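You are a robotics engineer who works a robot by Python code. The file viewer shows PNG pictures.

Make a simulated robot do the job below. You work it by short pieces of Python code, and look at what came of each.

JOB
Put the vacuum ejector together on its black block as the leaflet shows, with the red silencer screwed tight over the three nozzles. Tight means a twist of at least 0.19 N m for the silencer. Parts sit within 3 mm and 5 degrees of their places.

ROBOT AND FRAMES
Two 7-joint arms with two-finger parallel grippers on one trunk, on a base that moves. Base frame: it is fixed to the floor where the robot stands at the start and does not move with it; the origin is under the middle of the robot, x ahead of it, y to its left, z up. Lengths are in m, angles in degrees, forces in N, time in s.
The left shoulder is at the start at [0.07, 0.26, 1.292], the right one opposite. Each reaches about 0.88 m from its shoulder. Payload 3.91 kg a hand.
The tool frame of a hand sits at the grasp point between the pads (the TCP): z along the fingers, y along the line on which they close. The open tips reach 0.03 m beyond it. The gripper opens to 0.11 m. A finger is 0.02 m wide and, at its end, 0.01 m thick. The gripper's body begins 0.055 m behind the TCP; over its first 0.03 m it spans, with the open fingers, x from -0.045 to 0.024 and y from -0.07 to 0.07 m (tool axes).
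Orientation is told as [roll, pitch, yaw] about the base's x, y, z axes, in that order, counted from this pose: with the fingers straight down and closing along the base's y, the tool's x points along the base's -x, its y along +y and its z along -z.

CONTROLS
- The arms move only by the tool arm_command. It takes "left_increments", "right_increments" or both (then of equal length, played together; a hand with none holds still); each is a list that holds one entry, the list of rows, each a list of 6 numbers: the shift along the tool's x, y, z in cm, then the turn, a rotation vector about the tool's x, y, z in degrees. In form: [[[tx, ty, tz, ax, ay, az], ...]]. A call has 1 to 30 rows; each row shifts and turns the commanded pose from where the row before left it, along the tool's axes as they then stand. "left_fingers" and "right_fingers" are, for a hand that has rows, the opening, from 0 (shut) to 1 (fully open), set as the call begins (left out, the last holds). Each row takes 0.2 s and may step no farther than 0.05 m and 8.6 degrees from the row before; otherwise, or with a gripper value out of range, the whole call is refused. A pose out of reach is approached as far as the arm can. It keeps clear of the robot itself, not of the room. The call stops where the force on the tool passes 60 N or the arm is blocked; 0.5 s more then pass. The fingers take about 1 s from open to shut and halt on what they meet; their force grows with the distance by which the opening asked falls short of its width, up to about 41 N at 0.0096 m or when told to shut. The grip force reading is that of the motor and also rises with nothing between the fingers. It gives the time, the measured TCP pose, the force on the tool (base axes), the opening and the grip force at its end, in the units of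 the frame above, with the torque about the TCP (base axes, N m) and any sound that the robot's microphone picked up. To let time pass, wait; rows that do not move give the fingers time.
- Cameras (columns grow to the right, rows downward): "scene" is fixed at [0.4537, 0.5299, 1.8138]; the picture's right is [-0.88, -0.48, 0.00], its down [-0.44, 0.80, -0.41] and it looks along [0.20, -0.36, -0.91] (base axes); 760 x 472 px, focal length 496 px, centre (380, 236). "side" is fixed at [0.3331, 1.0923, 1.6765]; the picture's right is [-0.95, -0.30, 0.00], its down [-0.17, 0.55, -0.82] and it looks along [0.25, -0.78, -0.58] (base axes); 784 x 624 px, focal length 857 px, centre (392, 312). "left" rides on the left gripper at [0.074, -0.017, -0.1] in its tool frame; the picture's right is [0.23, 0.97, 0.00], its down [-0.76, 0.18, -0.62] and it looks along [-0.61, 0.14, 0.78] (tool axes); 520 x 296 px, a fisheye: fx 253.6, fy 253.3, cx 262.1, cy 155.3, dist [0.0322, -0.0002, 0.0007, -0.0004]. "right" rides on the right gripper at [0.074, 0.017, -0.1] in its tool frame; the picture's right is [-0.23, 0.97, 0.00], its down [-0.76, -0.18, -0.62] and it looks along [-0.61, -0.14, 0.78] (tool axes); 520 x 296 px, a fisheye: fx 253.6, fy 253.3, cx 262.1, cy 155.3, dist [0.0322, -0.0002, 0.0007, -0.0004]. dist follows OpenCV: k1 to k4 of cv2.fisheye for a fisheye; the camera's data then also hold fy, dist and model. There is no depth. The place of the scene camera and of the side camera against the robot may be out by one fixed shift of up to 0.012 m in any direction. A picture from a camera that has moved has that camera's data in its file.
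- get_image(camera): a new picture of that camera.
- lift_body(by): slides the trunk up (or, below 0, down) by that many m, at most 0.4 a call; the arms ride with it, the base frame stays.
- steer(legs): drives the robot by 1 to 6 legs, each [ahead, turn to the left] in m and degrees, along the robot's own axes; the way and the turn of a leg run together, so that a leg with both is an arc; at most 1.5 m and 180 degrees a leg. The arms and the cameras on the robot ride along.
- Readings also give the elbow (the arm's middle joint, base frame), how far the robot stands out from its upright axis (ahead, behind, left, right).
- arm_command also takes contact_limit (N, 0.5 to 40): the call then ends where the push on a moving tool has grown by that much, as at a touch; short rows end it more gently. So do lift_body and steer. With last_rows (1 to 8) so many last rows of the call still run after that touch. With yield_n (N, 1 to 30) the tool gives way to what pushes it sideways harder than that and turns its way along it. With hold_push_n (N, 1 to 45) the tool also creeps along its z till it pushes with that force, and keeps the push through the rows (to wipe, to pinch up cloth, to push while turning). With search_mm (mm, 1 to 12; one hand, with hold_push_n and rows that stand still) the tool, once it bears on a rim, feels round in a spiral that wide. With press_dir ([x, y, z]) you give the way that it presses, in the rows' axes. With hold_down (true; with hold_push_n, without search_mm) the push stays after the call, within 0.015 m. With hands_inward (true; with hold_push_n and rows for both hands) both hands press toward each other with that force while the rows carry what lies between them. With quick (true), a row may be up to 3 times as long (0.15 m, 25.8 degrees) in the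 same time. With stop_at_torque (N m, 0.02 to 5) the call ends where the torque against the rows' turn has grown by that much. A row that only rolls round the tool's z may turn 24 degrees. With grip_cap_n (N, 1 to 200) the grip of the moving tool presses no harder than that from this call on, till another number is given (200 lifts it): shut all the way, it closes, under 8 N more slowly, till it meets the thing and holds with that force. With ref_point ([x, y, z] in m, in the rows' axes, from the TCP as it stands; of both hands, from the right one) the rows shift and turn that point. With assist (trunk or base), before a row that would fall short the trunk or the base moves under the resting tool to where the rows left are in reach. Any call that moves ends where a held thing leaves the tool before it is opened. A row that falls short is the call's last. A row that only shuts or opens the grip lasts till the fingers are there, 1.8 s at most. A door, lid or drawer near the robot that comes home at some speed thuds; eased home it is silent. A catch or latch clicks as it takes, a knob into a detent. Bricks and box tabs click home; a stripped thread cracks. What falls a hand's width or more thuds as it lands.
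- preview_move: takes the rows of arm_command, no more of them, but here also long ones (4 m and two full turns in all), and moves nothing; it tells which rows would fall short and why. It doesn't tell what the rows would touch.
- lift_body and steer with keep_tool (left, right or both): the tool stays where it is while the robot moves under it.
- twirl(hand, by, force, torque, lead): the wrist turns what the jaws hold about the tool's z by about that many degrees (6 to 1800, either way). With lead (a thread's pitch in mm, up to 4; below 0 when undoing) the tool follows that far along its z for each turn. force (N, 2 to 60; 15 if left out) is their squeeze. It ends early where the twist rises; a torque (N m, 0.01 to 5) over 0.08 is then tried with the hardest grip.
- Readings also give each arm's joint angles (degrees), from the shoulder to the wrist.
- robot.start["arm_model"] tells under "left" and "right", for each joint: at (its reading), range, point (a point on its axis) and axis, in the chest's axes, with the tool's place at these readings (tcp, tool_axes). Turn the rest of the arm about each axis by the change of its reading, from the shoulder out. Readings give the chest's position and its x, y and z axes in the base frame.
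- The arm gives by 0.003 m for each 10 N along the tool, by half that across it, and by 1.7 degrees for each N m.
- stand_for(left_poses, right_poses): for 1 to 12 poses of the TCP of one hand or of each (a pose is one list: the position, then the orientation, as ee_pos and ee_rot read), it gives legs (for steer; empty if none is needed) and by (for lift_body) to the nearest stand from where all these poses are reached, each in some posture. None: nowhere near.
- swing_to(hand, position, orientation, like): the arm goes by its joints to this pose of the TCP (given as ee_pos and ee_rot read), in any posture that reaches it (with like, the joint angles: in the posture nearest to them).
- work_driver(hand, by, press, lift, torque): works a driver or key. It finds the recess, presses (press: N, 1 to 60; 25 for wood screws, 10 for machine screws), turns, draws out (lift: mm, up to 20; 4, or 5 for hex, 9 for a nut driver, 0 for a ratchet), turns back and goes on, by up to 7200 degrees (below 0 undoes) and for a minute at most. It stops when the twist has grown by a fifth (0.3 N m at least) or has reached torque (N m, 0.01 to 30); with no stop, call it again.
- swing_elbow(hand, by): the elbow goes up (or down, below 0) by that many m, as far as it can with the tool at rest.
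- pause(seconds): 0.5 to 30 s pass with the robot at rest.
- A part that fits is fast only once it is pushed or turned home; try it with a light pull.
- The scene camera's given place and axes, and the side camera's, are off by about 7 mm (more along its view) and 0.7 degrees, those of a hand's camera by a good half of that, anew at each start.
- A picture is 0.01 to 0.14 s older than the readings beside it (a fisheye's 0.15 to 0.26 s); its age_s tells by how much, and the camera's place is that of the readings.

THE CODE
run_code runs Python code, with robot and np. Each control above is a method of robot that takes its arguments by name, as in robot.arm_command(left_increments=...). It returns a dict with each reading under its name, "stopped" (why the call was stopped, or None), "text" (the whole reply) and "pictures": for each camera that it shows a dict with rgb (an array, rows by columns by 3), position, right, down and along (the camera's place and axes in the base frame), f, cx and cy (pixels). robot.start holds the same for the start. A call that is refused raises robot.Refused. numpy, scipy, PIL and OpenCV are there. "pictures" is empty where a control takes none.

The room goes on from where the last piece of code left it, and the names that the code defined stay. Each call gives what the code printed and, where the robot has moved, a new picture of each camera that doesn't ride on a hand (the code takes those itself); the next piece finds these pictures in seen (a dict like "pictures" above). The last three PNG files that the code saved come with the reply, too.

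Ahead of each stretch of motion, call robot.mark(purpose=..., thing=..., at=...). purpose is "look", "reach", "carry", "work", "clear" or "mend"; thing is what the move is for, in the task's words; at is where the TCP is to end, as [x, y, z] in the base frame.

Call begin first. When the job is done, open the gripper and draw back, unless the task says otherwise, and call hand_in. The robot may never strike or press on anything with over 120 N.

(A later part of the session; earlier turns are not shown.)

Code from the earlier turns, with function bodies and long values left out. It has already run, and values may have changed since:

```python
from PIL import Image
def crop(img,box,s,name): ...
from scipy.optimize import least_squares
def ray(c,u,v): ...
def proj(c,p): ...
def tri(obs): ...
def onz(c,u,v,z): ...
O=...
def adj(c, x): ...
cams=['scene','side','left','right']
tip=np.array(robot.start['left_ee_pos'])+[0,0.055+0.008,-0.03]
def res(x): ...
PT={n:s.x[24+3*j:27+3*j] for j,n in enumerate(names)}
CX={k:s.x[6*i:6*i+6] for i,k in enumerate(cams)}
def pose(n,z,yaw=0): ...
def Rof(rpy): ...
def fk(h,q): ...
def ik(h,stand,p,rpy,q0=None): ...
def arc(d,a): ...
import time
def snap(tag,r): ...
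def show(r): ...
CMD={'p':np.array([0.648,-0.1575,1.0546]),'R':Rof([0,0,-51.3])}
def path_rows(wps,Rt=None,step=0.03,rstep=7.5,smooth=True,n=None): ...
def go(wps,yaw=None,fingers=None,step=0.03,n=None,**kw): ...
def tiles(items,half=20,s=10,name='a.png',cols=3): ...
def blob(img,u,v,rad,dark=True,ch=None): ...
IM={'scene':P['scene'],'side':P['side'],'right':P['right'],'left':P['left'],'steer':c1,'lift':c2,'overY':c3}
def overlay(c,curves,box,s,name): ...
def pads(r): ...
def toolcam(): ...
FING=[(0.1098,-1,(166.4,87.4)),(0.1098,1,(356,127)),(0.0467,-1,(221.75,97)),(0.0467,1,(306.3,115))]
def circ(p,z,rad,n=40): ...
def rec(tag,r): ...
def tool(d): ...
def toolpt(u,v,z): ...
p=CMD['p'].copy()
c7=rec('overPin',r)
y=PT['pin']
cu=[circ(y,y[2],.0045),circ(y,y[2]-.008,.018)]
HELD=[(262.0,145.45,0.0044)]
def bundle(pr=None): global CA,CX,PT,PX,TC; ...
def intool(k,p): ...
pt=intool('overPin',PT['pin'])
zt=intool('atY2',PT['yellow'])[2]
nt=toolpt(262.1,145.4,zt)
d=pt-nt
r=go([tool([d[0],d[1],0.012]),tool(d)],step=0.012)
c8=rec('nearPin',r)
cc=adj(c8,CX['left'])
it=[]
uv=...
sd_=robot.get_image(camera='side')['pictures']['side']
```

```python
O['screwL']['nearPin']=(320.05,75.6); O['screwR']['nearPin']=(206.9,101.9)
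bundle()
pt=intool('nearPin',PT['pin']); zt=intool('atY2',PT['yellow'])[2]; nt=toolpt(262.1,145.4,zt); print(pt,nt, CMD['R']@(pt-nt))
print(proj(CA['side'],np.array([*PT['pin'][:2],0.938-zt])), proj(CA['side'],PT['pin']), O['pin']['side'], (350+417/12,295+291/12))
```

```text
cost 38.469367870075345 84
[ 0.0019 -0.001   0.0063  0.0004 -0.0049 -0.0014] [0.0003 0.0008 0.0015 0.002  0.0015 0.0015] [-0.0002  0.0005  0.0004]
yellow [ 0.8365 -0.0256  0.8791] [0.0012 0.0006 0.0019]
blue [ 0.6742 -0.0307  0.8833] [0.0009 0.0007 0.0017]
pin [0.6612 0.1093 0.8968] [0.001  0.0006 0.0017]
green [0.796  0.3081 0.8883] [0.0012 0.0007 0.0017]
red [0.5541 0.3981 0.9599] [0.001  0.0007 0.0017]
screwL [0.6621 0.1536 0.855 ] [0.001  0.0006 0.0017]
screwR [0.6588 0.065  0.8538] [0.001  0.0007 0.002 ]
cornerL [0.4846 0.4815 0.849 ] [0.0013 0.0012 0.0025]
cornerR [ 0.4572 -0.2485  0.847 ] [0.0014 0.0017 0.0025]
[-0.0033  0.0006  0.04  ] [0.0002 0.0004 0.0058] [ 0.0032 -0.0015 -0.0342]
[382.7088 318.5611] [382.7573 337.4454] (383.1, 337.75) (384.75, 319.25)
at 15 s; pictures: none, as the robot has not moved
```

```python
robot.mark(purpose='carry',thing='yellow nozzle',at=[0.6615,0.1085,0.926])
d=100*CMD['R'].T@np.array([0.003,-0.001,0])
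rows=[[d[0],d[1],0.03,0,0,0]]+[[0,0,0.1,0,0,0]]+[[0,0,0.2,0,0,0]]*7
r=robot.arm_command(left_increments=[[[float(v) for v in w] for w in rows]],contact_limit=6); print(r['text'][:700])
def look(tag,box=(190,30,340,185),sbox=(345,285,425,385),cur=[]):
    time.sleep(.3); c=snap(tag,r)
    a=overlay(adj(c,CX['left']),cur,box,900/(box[3]-box[1]),None)
    s_=robot.get_image(camera='side')['pictures']['side']; b=overlay(s_,[],sbox,900/(sbox[3]-sbox[1]),None)
    h=min(len(a),len(b)); Image.fromarray(np.hstack([a[:h],b[:h]])).save('a.png'); return c,s_
c9,s9=look('touchY'); print(blob(c9['rgb'],262,145.5,7))
```

```text
t: 17.7
left_ee_pos: [0.6625, 0.1081, 0.9261]
left_ee_rot: [-0.2, -0.1, -29.9]
left_ft_force: [1.6, -1.9, -0.5]
left_moment: [-0.02, -0.02, 0.02]
left_finger_gap: 0.0199
left_grasp_force: 41.6
left_joint angles: [13.5, 111.9, -31.3, 126.7, -63.9, 7.5, 141.3]
left_elbow: [0.5782, 0.3094, 1.2882]
right_ee_pos: [-0.0532, -0.6359, 1.0742]
right_ee_rot: [0.0, 0.1, -51.4]
right_ft_force: [0.3, 0.5, -0.2]
right_moment: [-0.02, -0.01, 0.0]
right_finger_gap: 0.11
right_grasp_force: 0.1
right_joint angles: [-17.0, 134.6, 13.2, 116.7, -60.2, 32.8, 137.9]
right_elbow: [-0.2467, -0.4923, 1.4102]
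left joints allow a turn about the tool's z of: [310.0, -30.0]
trunk travel left (down, up): [-0.671, 0.269]
r
(np.float64(261.93183191391415), np.float64(145.51338617792612))
at 18 s; pictures: scene, side, a.png
```

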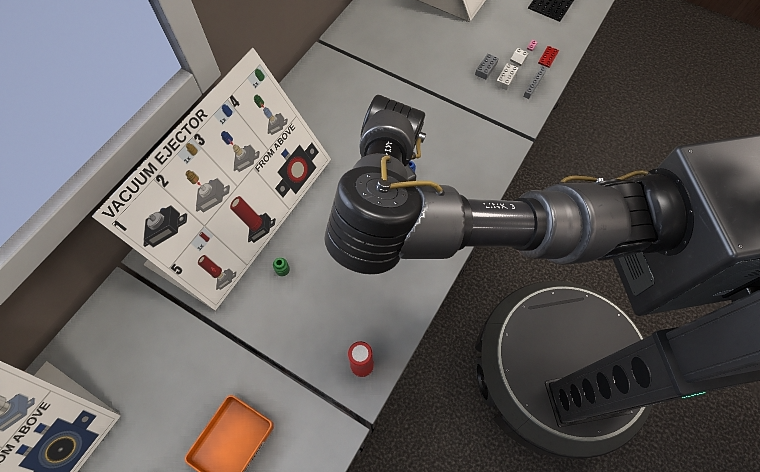

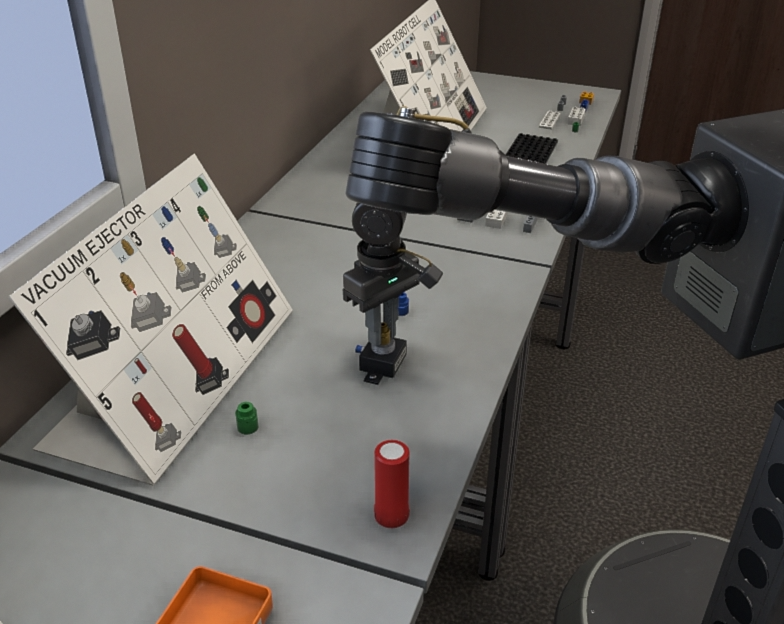

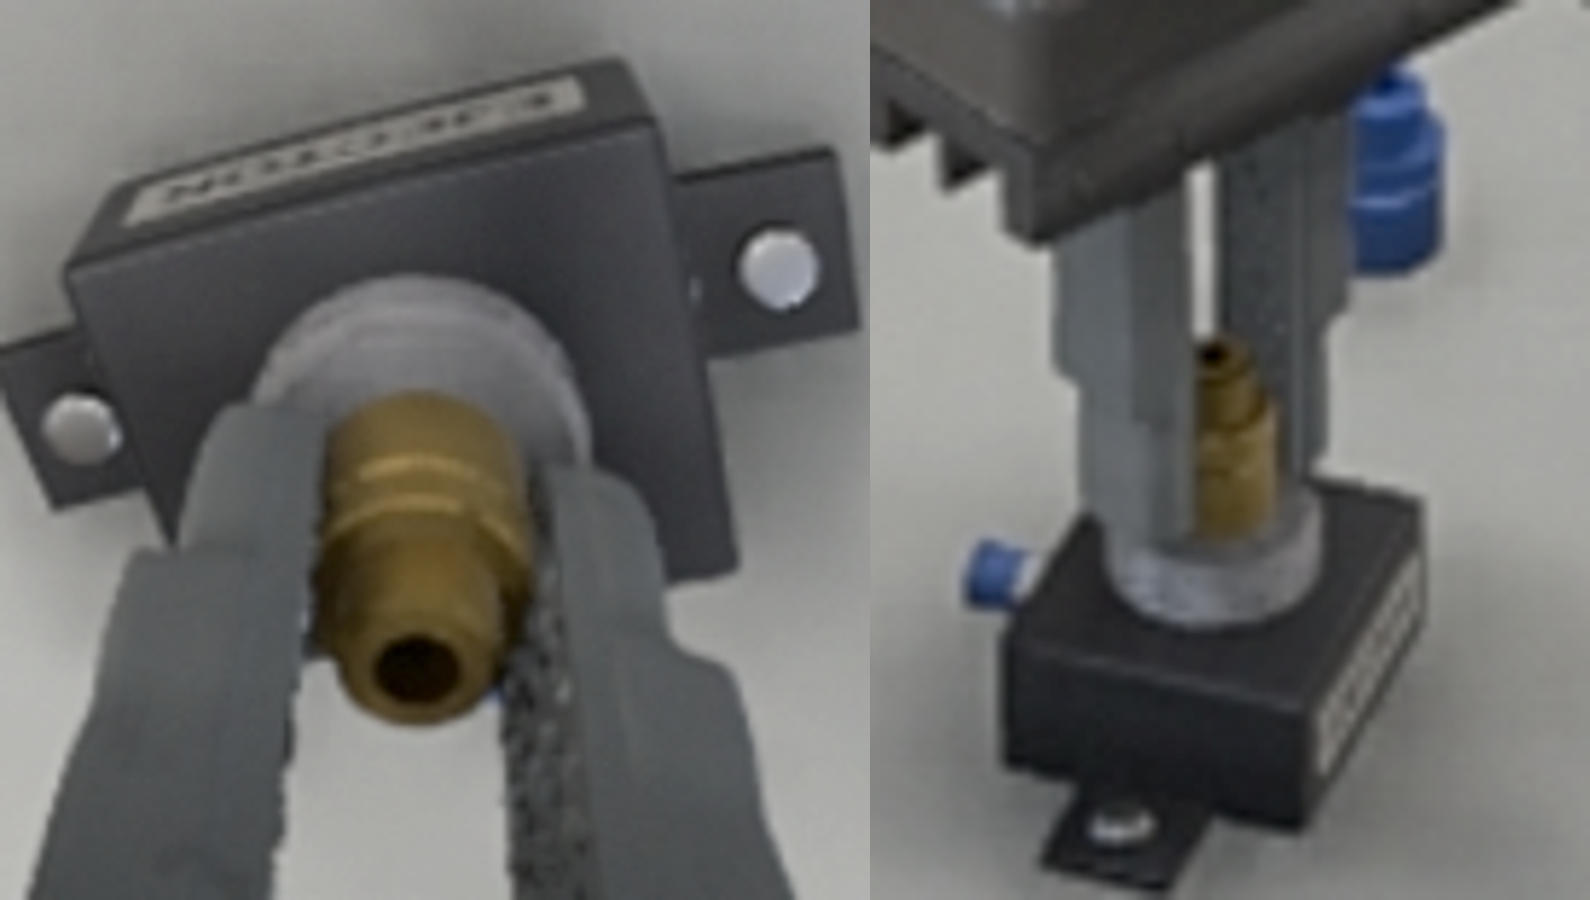

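```python
print(r['stopped']); print(r['text'][650:])
def zside(u,v,c=None):
    c=CA['side'] if c is None else c
    zs=np.linspace(.84,1.15,3101); q=proj(c,np.c_[np.tile(PT['pin'][:2],(len(zs),1)),zs]); i=np.argmin(abs(q[:,1]-v)); return zs[i],u-q[i,0]
print(zside(345+(1214-870)/9,285+354/9))
y=PT['pin']
a=overlay(CA['overPin'],[circ(y,y[2],.0048),circ(y,y[2]-.008,.005),circ(y,y[2]-.008,.018),circ(y,y[2]-.02,.018)],(235,45,295,105),12,None)
b=overlay(CA['side'],[circ(y,y[2],.0048),circ(y,y[2]-.008,.005),circ(y,y[2]-.008,.018),circ(y,y[2]-.02,.018)],(365,326,401,362),20,None)
Image.fromarray(np.hstack([a,b])).save('a.png')
```

```text
stopped in row 9 (left hand): the force on the tool changed by as much as was asked; the commanded pose now lies on the row's line, as far along as the tool got
0]
trunk travel left (down, up): [-0.671, 0.269]
robot x, y, heading: [0.0548, -0.0254, -51.2]
stands out: [0.464, 0.284, 0.694, 0.608]
chest position: [0.0526, -0.0258, 1.1604]
chest axes: [[0.6245, -0.7811, -0.0004], [0.7811, 0.6245, 0.0003], [0.0, -0.0005, 1.0]]
stopped in row 9 (left hand): the force on the tool changed by as much as was asked; the commanded pose now lies on the row's line, as far along as the tool got
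(np.float64(0.9215), np.float64(0.49860482604566414))
at 18 s; pictures: a.png
```

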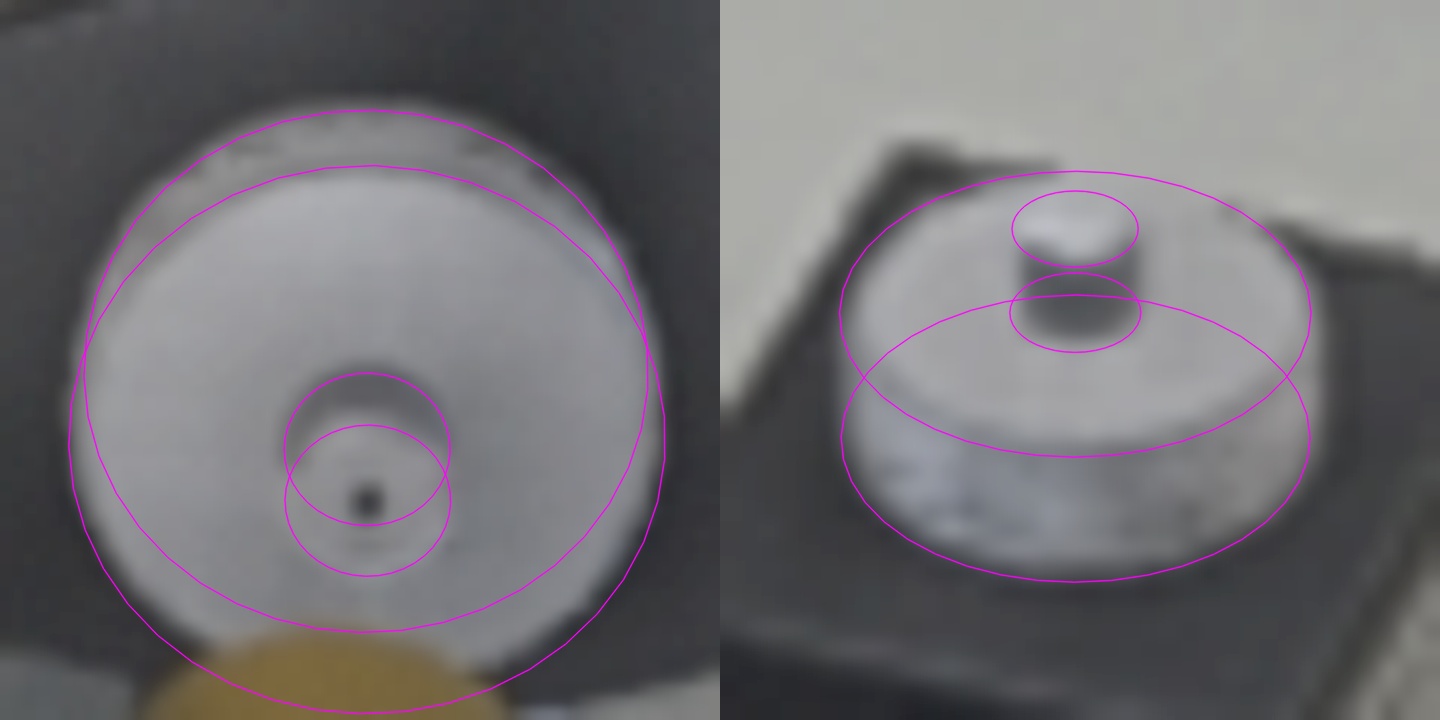

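```python
robot.mark(purpose='work',thing='yellow nozzle',at=[0.662,0.108,0.925])
r=robot.arm_command(left_increments=[[[0]*6]*4],hold_push_n=15)
def tail(r): 
    show(r); print(r['text'].split('chest axes')[1].split('\n',1)[-1]); print([l for l in r['text'].split('\n') if 'sound' in l or 'heard' in l or 'mean' in l])
tail(r)
c10,s10=look('pressY'); print(blob(c10['rgb'],262,145.5,7)); 
for s_ in (s9,s10):
    b=blob(s_['rgb'],383.2,324.3,1.7); print(b,zside(*b))
```

```text
stopped None
t 18.6
left_ee_pos [0.6624, 0.108, 0.9261]
left_ee_rot [0.0, -0.1, -29.9]
left_ft_force [0.9, -1.5, 14.6]
left_moment [0.04, 0.07, -0.02]
left_finger_gap 0.0199
left_grasp_force 41.0
left_joint angles [13.3, 111.7, -31.1, 126.5, -64.1, 7.3, 141.3]
chest position [0.0527, -0.0264, 1.1604]
: [[0.6244, -0.7811, 0.0003], [0.7811, 0.6244, 0.0014], [-0.0013, -0.0006, 1.0]]
['left_mean force: [1.53, -1.79, 10.65]', 'right_mean force: [-0.03, 0.15, -0.05]']
(np.float64(261.98562085903586), np.float64(145.5018848526388))
(np.float64(383.07708990536275), np.float64(324.5053233438486)) (np.float64(0.9210999999999999), np.float64(0.3529218451263887))
(np.float64(383.38080601092895), np.float64(324.4801912568306)) (np.float64(0.9211999999999999), np.float64(0.6567755982042627))
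at 19 s; pictures: scene, side, a.png
```

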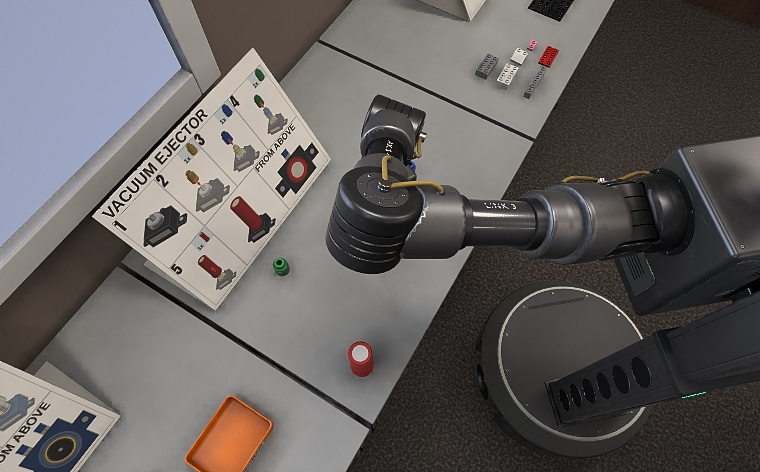

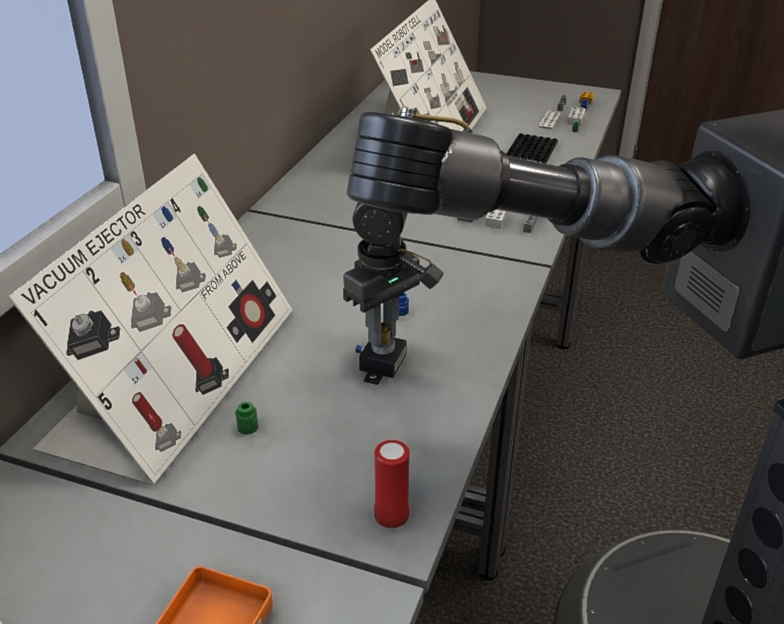

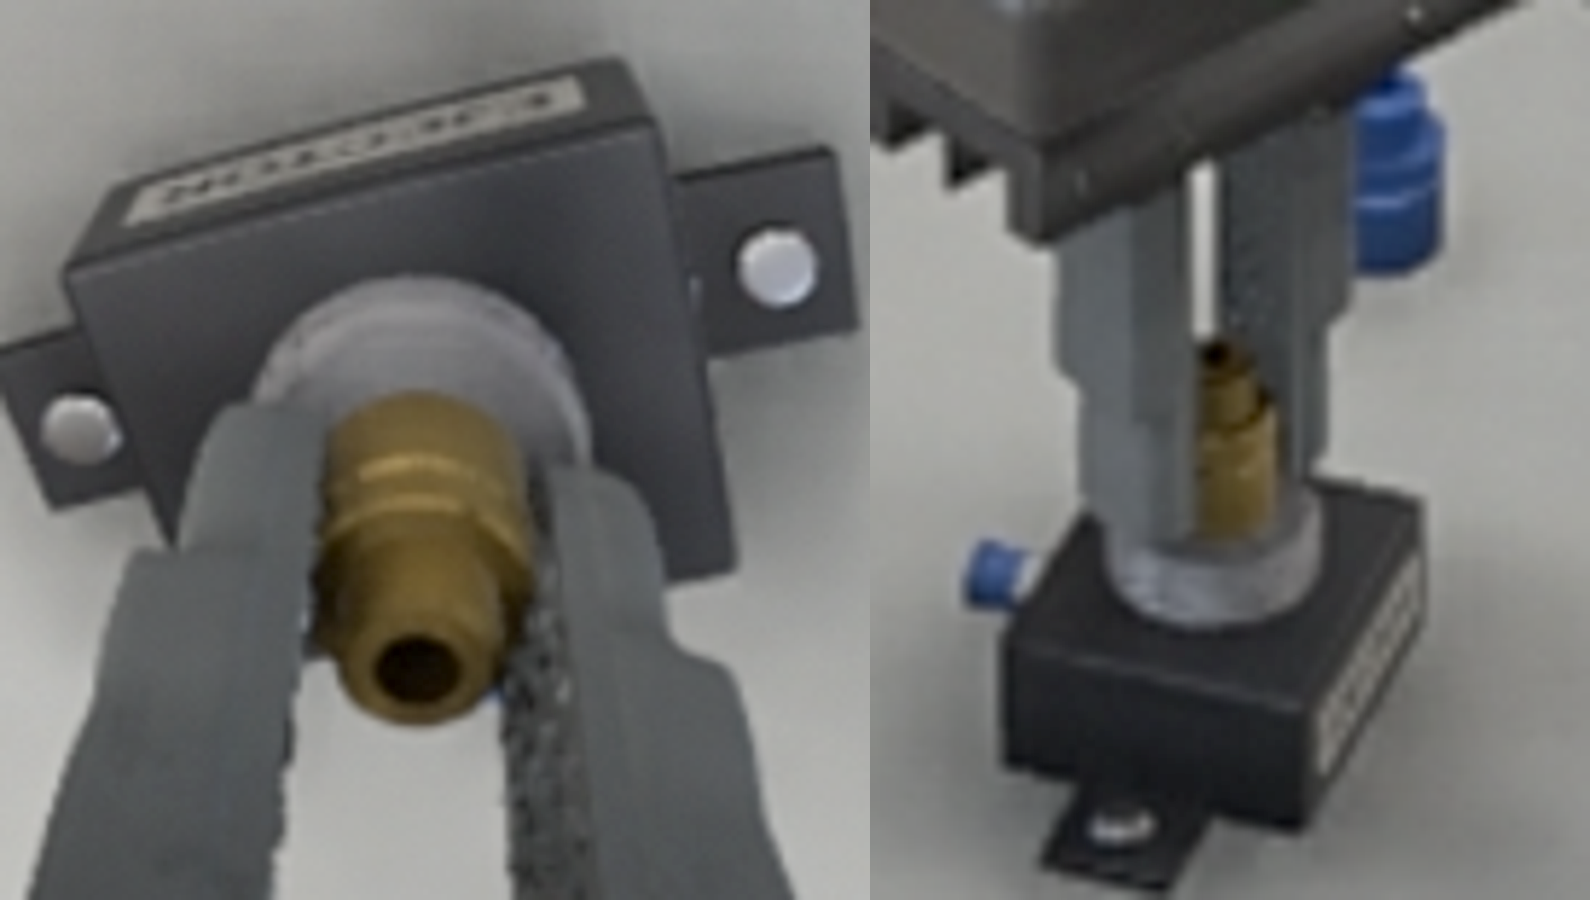

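```python
AX=np.array([0.6622,0.1083])
robot.mark(purpose='clear',thing='yellow nozzle',at=[0.662,0.108,0.926])
r=robot.arm_command(left_increments=[[[0]*6]],left_fingers=0.44); show(r)
CMD['p']=np.array(r['left_ee_pos'])+[0.001,0.001,0]
p=CMD['p'].copy(); b=PT['blue']
robot.mark(purpose='reach',thing='blue nozzle',at=[float(b[0]),float(b[1]),0.884])
r=go([p+[0,0,0.035],p+[0,0,0.065],[b[0],b[1],0.985],[b[0],b[1],0.922]])
c11=rec('overB',r); cc=adj(c11,CX['left'])
uv=proj(cc,PT['blue']); O['blue']['overB']=blob(c11['rgb'],*uv,7); print(uv,O['blue']['overB'])
crop(c11['rgb'],(0,0,520,296),2.5,'c.png')
```

```text
stopped None
t 20.2
left_ee_pos [0.6628, 0.108, 0.9261]
left_ee_rot [-0.1, 0.0, -29.8]
left_ft_force [0.2, 0.3, -0.3]
left_moment [-0.03, -0.02, 0.01]
left_finger_gap 0.0488
left_grasp_force 0.2
left_joint angles [13.2, 111.7, -30.8, 126.5, -64.3, 7.7, 141.4]
chest position [0.0534, -0.0255, 1.1599]
stopped None
t 22.8
left_ee_pos [0.6728, -0.0306, 0.9143]
left_ee_rot [-0.2, 0.1, -30.0]
left_ft_force [0.6, 0.4, 0.8]
left_moment [-0.03, 0.02, 0.0]
left_finger_gap 0.0488
left_grasp_force 0.0
left_joint angles [-35.8, 122.5, 12.5, 120.8, -53.4, 9.2, 159.1]
chest position [0.0536, -0.0257, 1.1599]
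cmd [ 0.6742 -0.0307  0.922 ] diff mm [-1.407   0.1354 -7.7   ]
[262.4795 122.5537] (np.float64(260.7551087984863), np.float64(120.66132923368022))
at 23 s; pictures: scene, side, c.png
```

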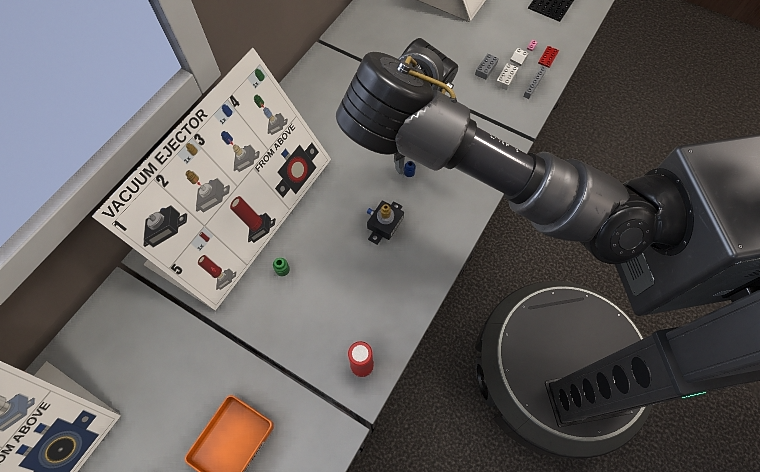

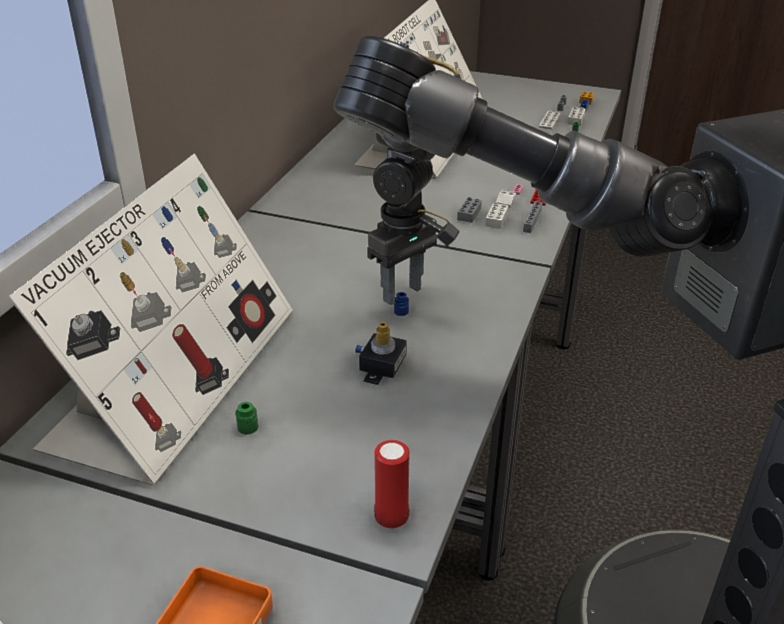

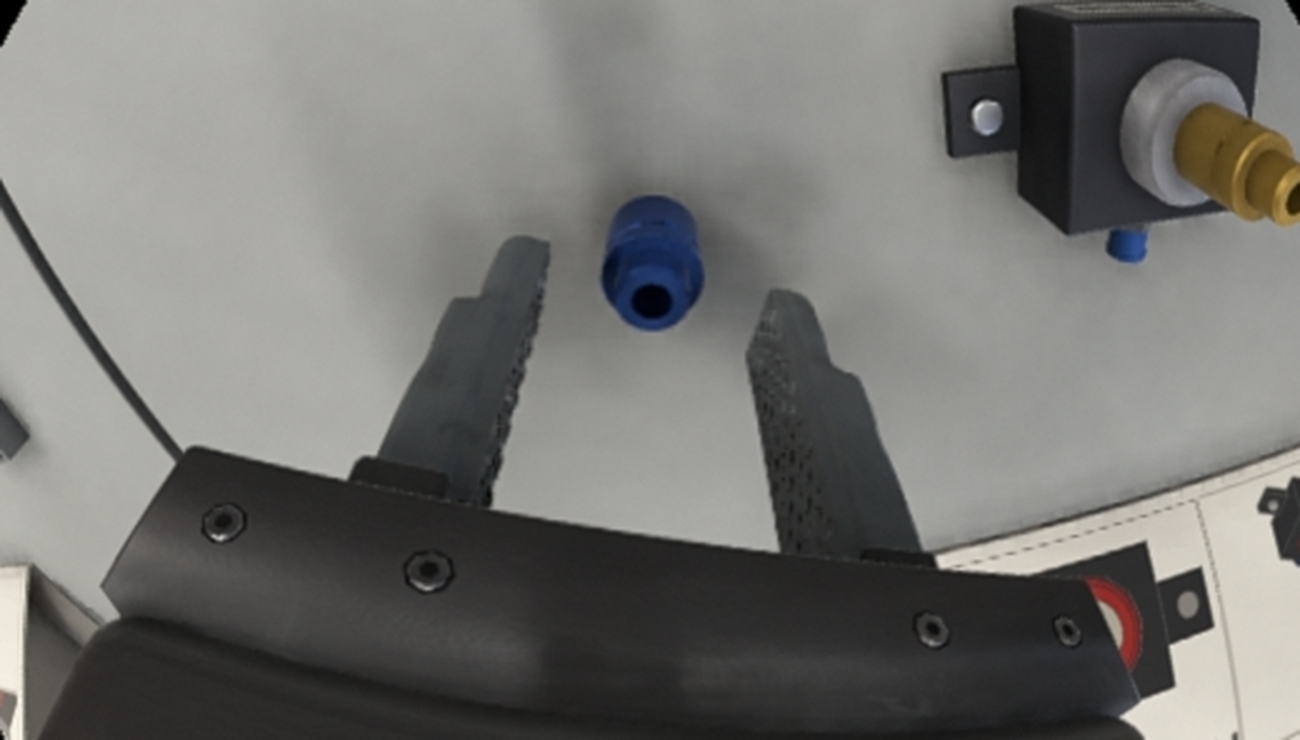

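```python
O['screwR']['overB']=(987/2.5,117/2.5)
bundle()
d=intool('overB',PT['blue']); print(d)
CMD['p']=np.array(r['left_ee_pos'])
robot.mark(purpose='reach',thing='blue nozzle',at=[0.674,-0.031,0.885])
r=go([tool([d[0],d[1]-0.0003,0.012]),tool([d[0],d[1]-0.0003,0.029])],step=0.012)
c12=rec('atB',r); cc=adj(c12,CX['left'])
uv=proj(cc,PT['blue']); O['blue']['atB']=blob(c12['rgb'],*uv,9); print(uv,O['blue']['atB'],toolpt(*O['blue']['atB'],r['left_ee_pos'][2]-PT['blue'][2]))
y=PT['blue']
a=overlay(cc,pads(r)+[circ(y,y[2],.008),circ(y,y[2]-.01,.0125),circ(y,y[2]-.036,.0125)],(190,75,340,185),8,'a.png')
```

```text
cost 41.40960810213839 88
[ 0.0017 -0.0006  0.0068  0.0006 -0.0048 -0.0013] [0.0003 0.0008 0.0015 0.002  0.0015 0.0015] [-0.0002  0.0005  0.0003]
yellow [ 0.8373 -0.0261  0.8782] [0.0012 0.0006 0.0018]
blue [ 0.6747 -0.0313  0.8823] [0.0009 0.0006 0.0016]
pin [0.6618 0.1089 0.8958] [0.001  0.0006 0.0017]
green [0.7968 0.308  0.8875] [0.0012 0.0007 0.0017]
red [0.5546 0.3981 0.9593] [0.001  0.0007 0.0016]
screwL [0.6627 0.1533 0.8541] [0.001  0.0005 0.0017]
screwR [0.6596 0.0645 0.8525] [0.0009 0.0005 0.0017]
cornerL [0.485  0.4817 0.8481] [0.0013 0.0012 0.0025]
cornerR [ 0.4575 -0.249   0.8461] [0.0014 0.0017 0.0025]
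[-0.0022  0.      0.0328]
stopped None
t 24.1
left_ee_pos [0.6732, -0.0302, 0.8874]
left_ee_rot [-0.2, 0.1, -30.0]
left_ft_force [0.4, -0.2, 0.4]
left_moment [0.03, 0.0, 0.0]
left_finger_gap 0.0488
left_grasp_force 0.1
left_joint angles [-41.1, 122.2, 13.1, 119.5, -50.6, 6.2, 158.5]
chest position [0.0534, -0.0255, 1.1599]
cmd [ 0.6745 -0.0319  0.8853] diff mm [-1.3265  1.7115  2.1   ]
[258.0384 146.7792] (np.float64(261.53879266814783), np.float64(150.17609657981552)) [-0.0022  0.0006  0.0051]
at 24 s; pictures: scene, side, a.png
```

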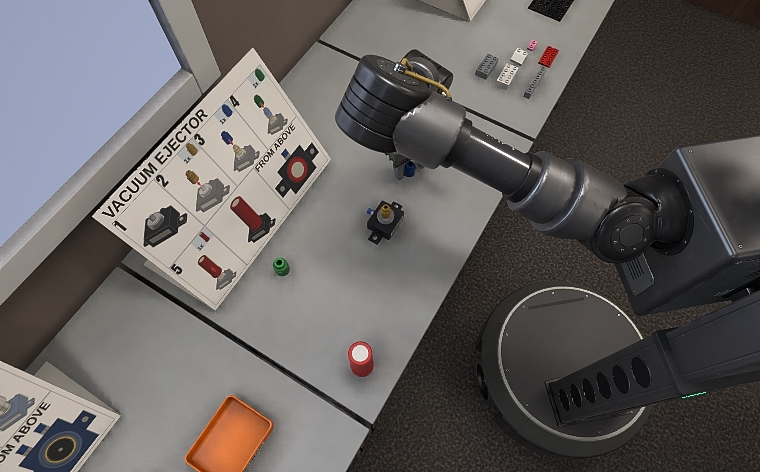

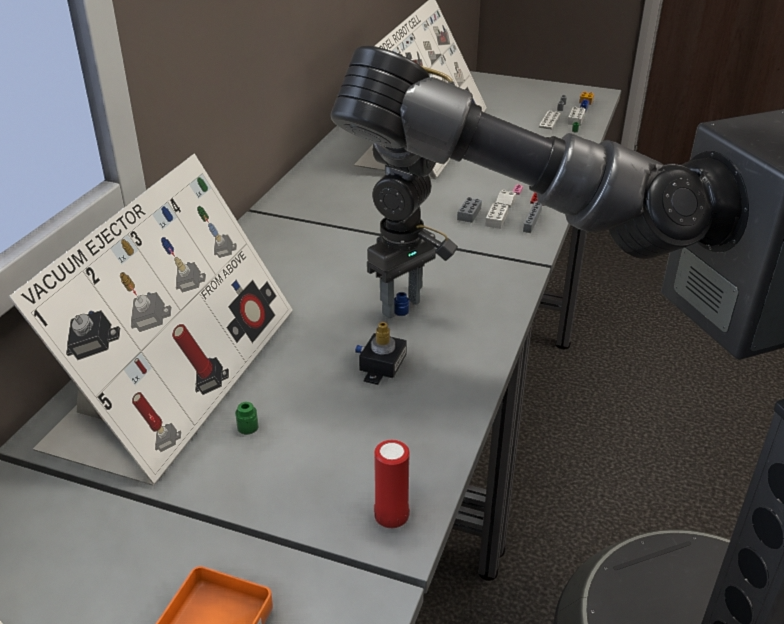

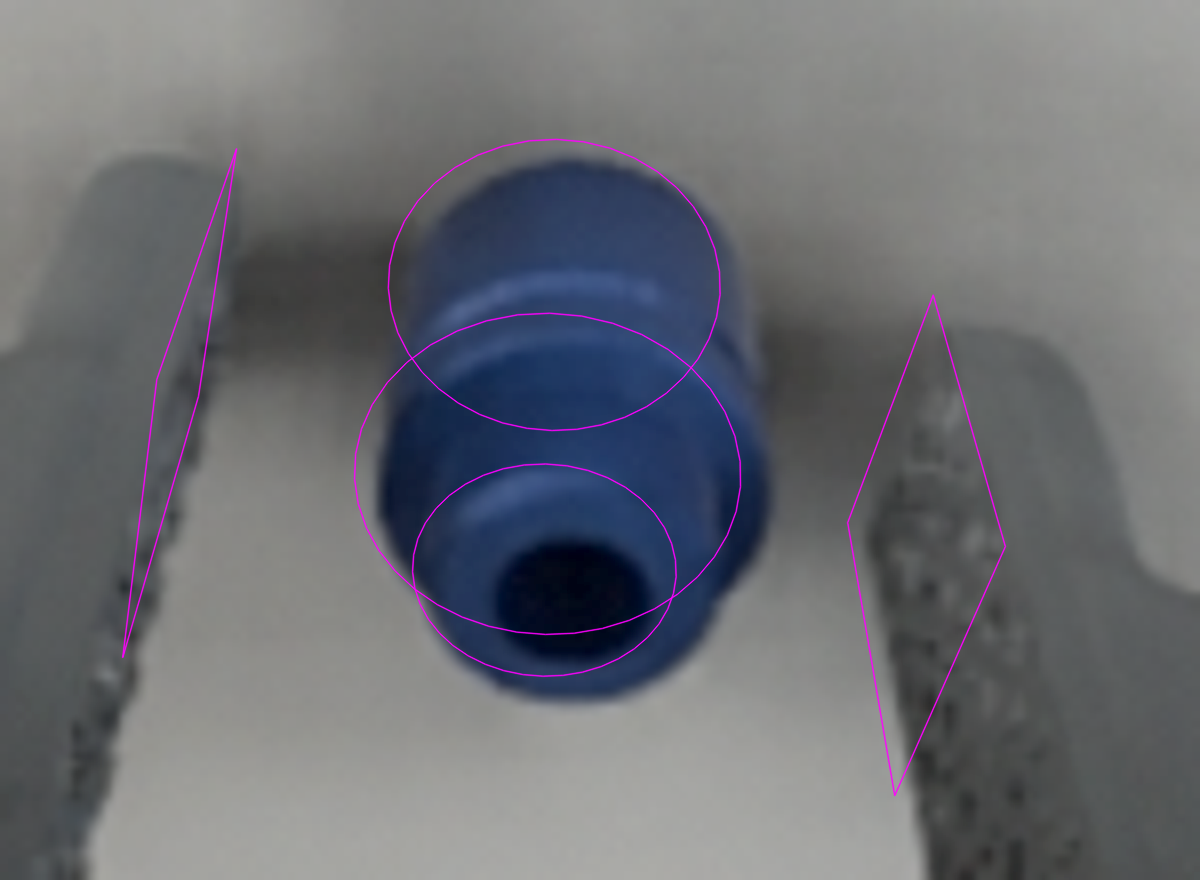

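```python
r=robot.arm_command(left_increments=[[[0]*6]],left_fingers=0.0); show(r)
time.sleep(.3); c13=snap('gripB',r); uvB=blob(c13['rgb'],*O['blue']['atB'],9); print(uvB)
zgB=r['left_ee_pos'][2]
if 0.02<r['left_finger_gap']<0.027:
    bundle(); ztB=intool('atB',PT['blue'])[2]; nB=toolpt(*uvB,ztB); print('nB',nB)
    tgt=np.r_[PT['pin'][:2],0]-CMD['R']@[nB[0],nB[1],0]
    ytop=PT['pin'][2]+0.0243
    robot.mark(purpose='carry',thing='blue nozzle',at=[float(tgt[0]),float(tgt[1]),0.951])
    CMD['p']=np.array(r['left_ee_pos']); p=CMD['p'].copy()
    r=go([p+[0,0,0.06],[0.67,0.01,1.005],[tgt[0],tgt[1]-0.02,1.01],[tgt[0],tgt[1],ytop+ztB+0.035+0.036]])
    c14=rec('overY2',r); print(blob(c14['rgb'],*uvB,9))
    overlay(adj(c14,CX['left']),[circ(PT['pin'],ytop,.0068)],(200,10,330,170),7,'a.png')
```

```text
stopped None
t 25.1
left_ee_pos [0.6733, -0.0307, 0.8864]
left_ee_rot [-0.1, 0.1, -29.9]
left_ft_force [-0.4, -0.3, -0.1]
left_moment [-0.01, -0.04, 0.04]
left_finger_gap 0.0245
left_grasp_force 41.2
left_joint angles [-41.3, 122.2, 13.1, 119.4, -50.5, 6.2, 158.5]
chest position [0.0535, -0.0255, 1.1599]
(np.float64(261.1907665207279), np.float64(150.39764331645915))
cost 44.969807106213025 90
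[ 0.0017 -0.001   0.0063  0.0001 -0.0044 -0.0014] [0.0003 0.0007 0.0014 0.002  0.0015 0.0015] [-0.0002  0.0005  0.0003]
yellow [ 0.8367 -0.0257  0.879 ] [0.0012 0.0006 0.0018]
blue [ 0.6744 -0.0308  0.883 ] [0.0009 0.0006 0.0016]
pin [0.6615 0.1091 0.8965] [0.001  0.0006 0.0016]
green [0.7964 0.308  0.8882] [0.0012 0.0007 0.0017]
red [0.5543 0.398  0.9596] [0.001  0.0007 0.0016]
screwL [0.6624 0.1535 0.8547] [0.001  0.0005 0.0017]
screwR [0.6593 0.0648 0.8532] [0.0009 0.0005 0.0017]
cornerL [0.4848 0.4815 0.8487] [0.0013 0.0012 0.0025]
cornerR [ 0.4574 -0.2486  0.8467] [0.0014 0.0017 0.0025]
nB [-0.0013  0.0003  0.0036]
stopped None
t 27.6
left_ee_pos [0.6607, 0.1096, 0.9962]
left_ee_rot [-0.1, 0.1, -30.0]
left_ft_force [1.1, -0.1, -0.2]
left_moment [-0.02, -0.01, 0.02]
left_finger_gap 0.0245
left_grasp_force 41.2
left_joint angles [16.2, 119.4, -25.1, 127.3, -67.2, 18.4, 141.8]
chest position [0.0553, -0.0255, 1.1598]
cmd [0.6602 0.1095 0.9954] diff mm [0.4747 0.0796 0.8226]
(np.float64(261.1948454048514), np.float64(150.25282285616672))
at 28 s; pictures: scene, side, a.png
```

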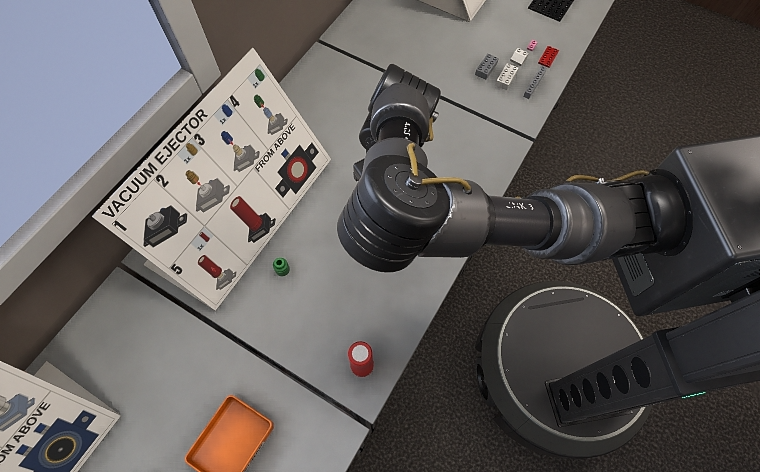

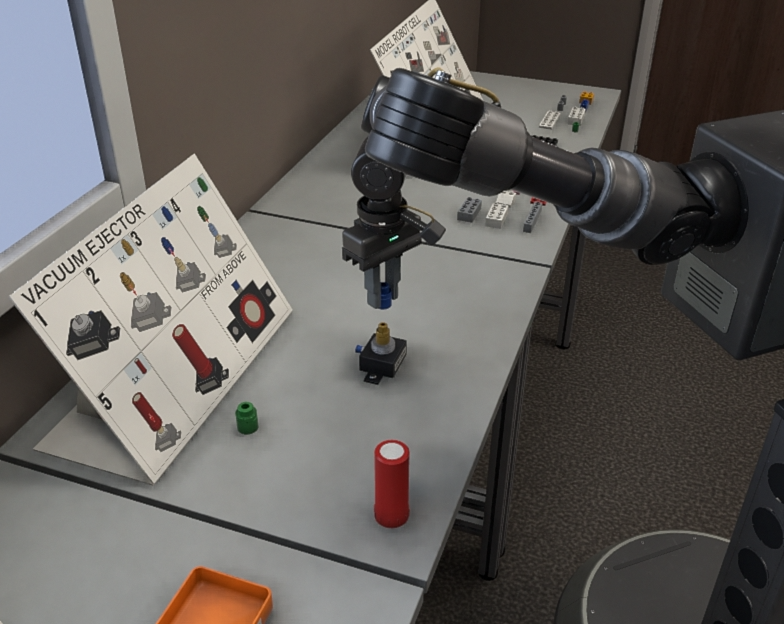

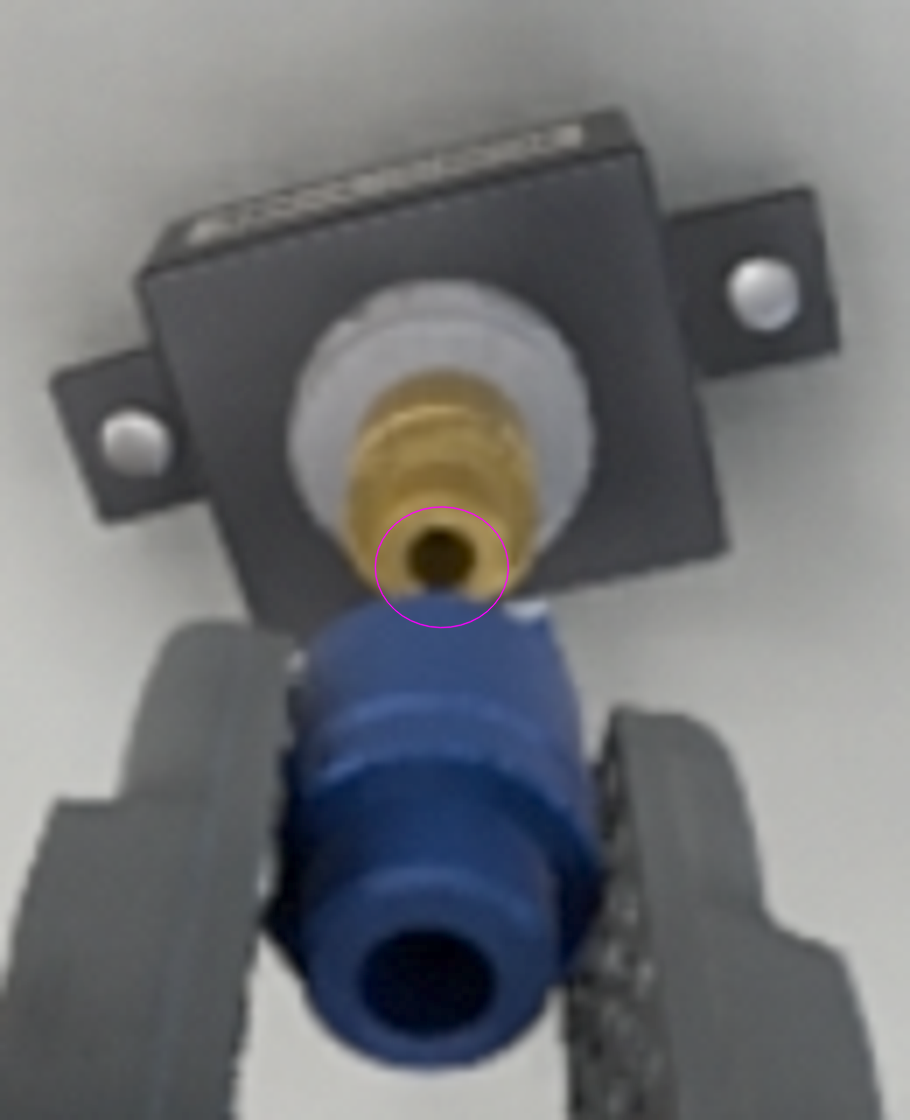

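```python
sY=robot.get_image(camera='side')['pictures']['side']
O['ytop']={'overY2':blob(c14['rgb'],262.9,89.7,4.5),'side':blob(sY['rgb'],383.2,324.3,1.7)}
O['screwL']['overY2']=(200+764/7,10+293/7); O['screwR']['overY2']=(200+137/7,10+444/7)
cc=adj(c14,CX['left']); O['green']['overY2']=blob(c14['rgb'],*proj(cc,PT['green']),3.3)
HELD.append((261.2,150.3,0.0036))
bundle()
ztB=intool('atB',PT['blue'])[2]; nB=toolpt(261.2,150.3,ztB)
pt=intool('overY2',PT['ytop']); d=pt-nB; print(pt,nB,d,O['ytop'])
d[2]-=0.035+0.004
r=go([tool([d[0],d[1],0.012]),tool(d)],step=0.012)
def fix(tag):
    c=rec(tag,r); cc=adj(c,CX['left']); it=[]
    for n,dk in(('green',True),('screwL',False),('screwR',False)):
        if n=='green' and not GREEN: continue
        uv=proj(cc,PT[n]); rad=3.4 if dk else 253*.0046/np.linalg.norm(PT[n]-cc['position'])
        img=c['rgb'] if dk else np.minimum(c['rgb'],int(np.median(c['rgb'][int(uv[1])-1:int(uv[1])+2,int(uv[0])-1:int(uv[0])+2].max(2))*.85))
        b=blob(img,*uv,rad,dk); print(n,uv,b); it.append((c['rgb'],*b)); O[n][tag]=b
    tiles(it,half=15,s=12,name='b.png'); return c
GREEN=True
c15=fix('nearY2')
_,s15=look('nearY2b',sbox=(345,270,425,370))
```

```text
cost 46.27310667281924 98
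[ 0.0016 -0.0009  0.0065  0.     -0.0043 -0.0013] [0.0003 0.0007 0.0014 0.002  0.0015 0.0015] [-0.0001  0.0005  0.0005]
yellow [ 0.8368 -0.0258  0.8788] [0.0012 0.0006 0.0018]
blue [ 0.6745 -0.0309  0.8828] [0.0009 0.0006 0.0016]
pin [0.6616 0.109  0.8962] [0.0009 0.0005 0.0016]
green [0.7966 0.3079 0.888 ] [0.0012 0.0007 0.0016]
red [0.5545 0.3979 0.9594] [0.001  0.0007 0.0016]
screwL [0.6625 0.1534 0.8544] [0.0009 0.0005 0.0017]
screwR [0.6594 0.0647 0.853 ] [0.0009 0.0005 0.0016]
cornerL [0.485  0.4815 0.8484] [0.0013 0.0012 0.0025]
cornerR [ 0.4574 -0.2487  0.8463] [0.0014 0.0017 0.0025]
ytop [0.661  0.109  0.9208] [0.001  0.0006 0.0017]
[-0.0005  0.0008  0.0741] [-0.0012  0.0002  0.0039] [0.0007 0.0005 0.0702] {'overY2': (np.float64(262.94524882687085), np.float64(90.17135403803408)), 'side': (np.float64(383.00694444444446), np.float64(324.46955128205127))}
stopped None
t 28.9
left_ee_pos [0.6604, 0.1098, 0.9645]
left_ee_rot [-0.2, 0.1, -29.9]
left_ft_force [0.1, 0.4, -0.7]
left_moment [0.01, 0.02, 0.01]
left_finger_gap 0.0245
left_grasp_force 40.5
left_joint angles [15.8, 116.0, -28.4, 127.6, -66.1, 13.5, 141.9]
chest position [0.0554, -0.0253, 1.1597]
cmd [0.6599 0.1103 0.9642] diff mm [ 0.4806 -0.5288  0.2866]
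green [468.9573 164.2482] (np.float64(469.01341164095373), np.float64(164.57342800374008))
screwL [313.4563  62.3917] (np.float64(313.8006589456869), np.float64(62.83608226837061))
screwR [212.6866  86.5002] (np.float64(212.62234978540772), np.float64(86.74539699570815))
at 29 s; pictures: scene, side, b.png, a.png
```

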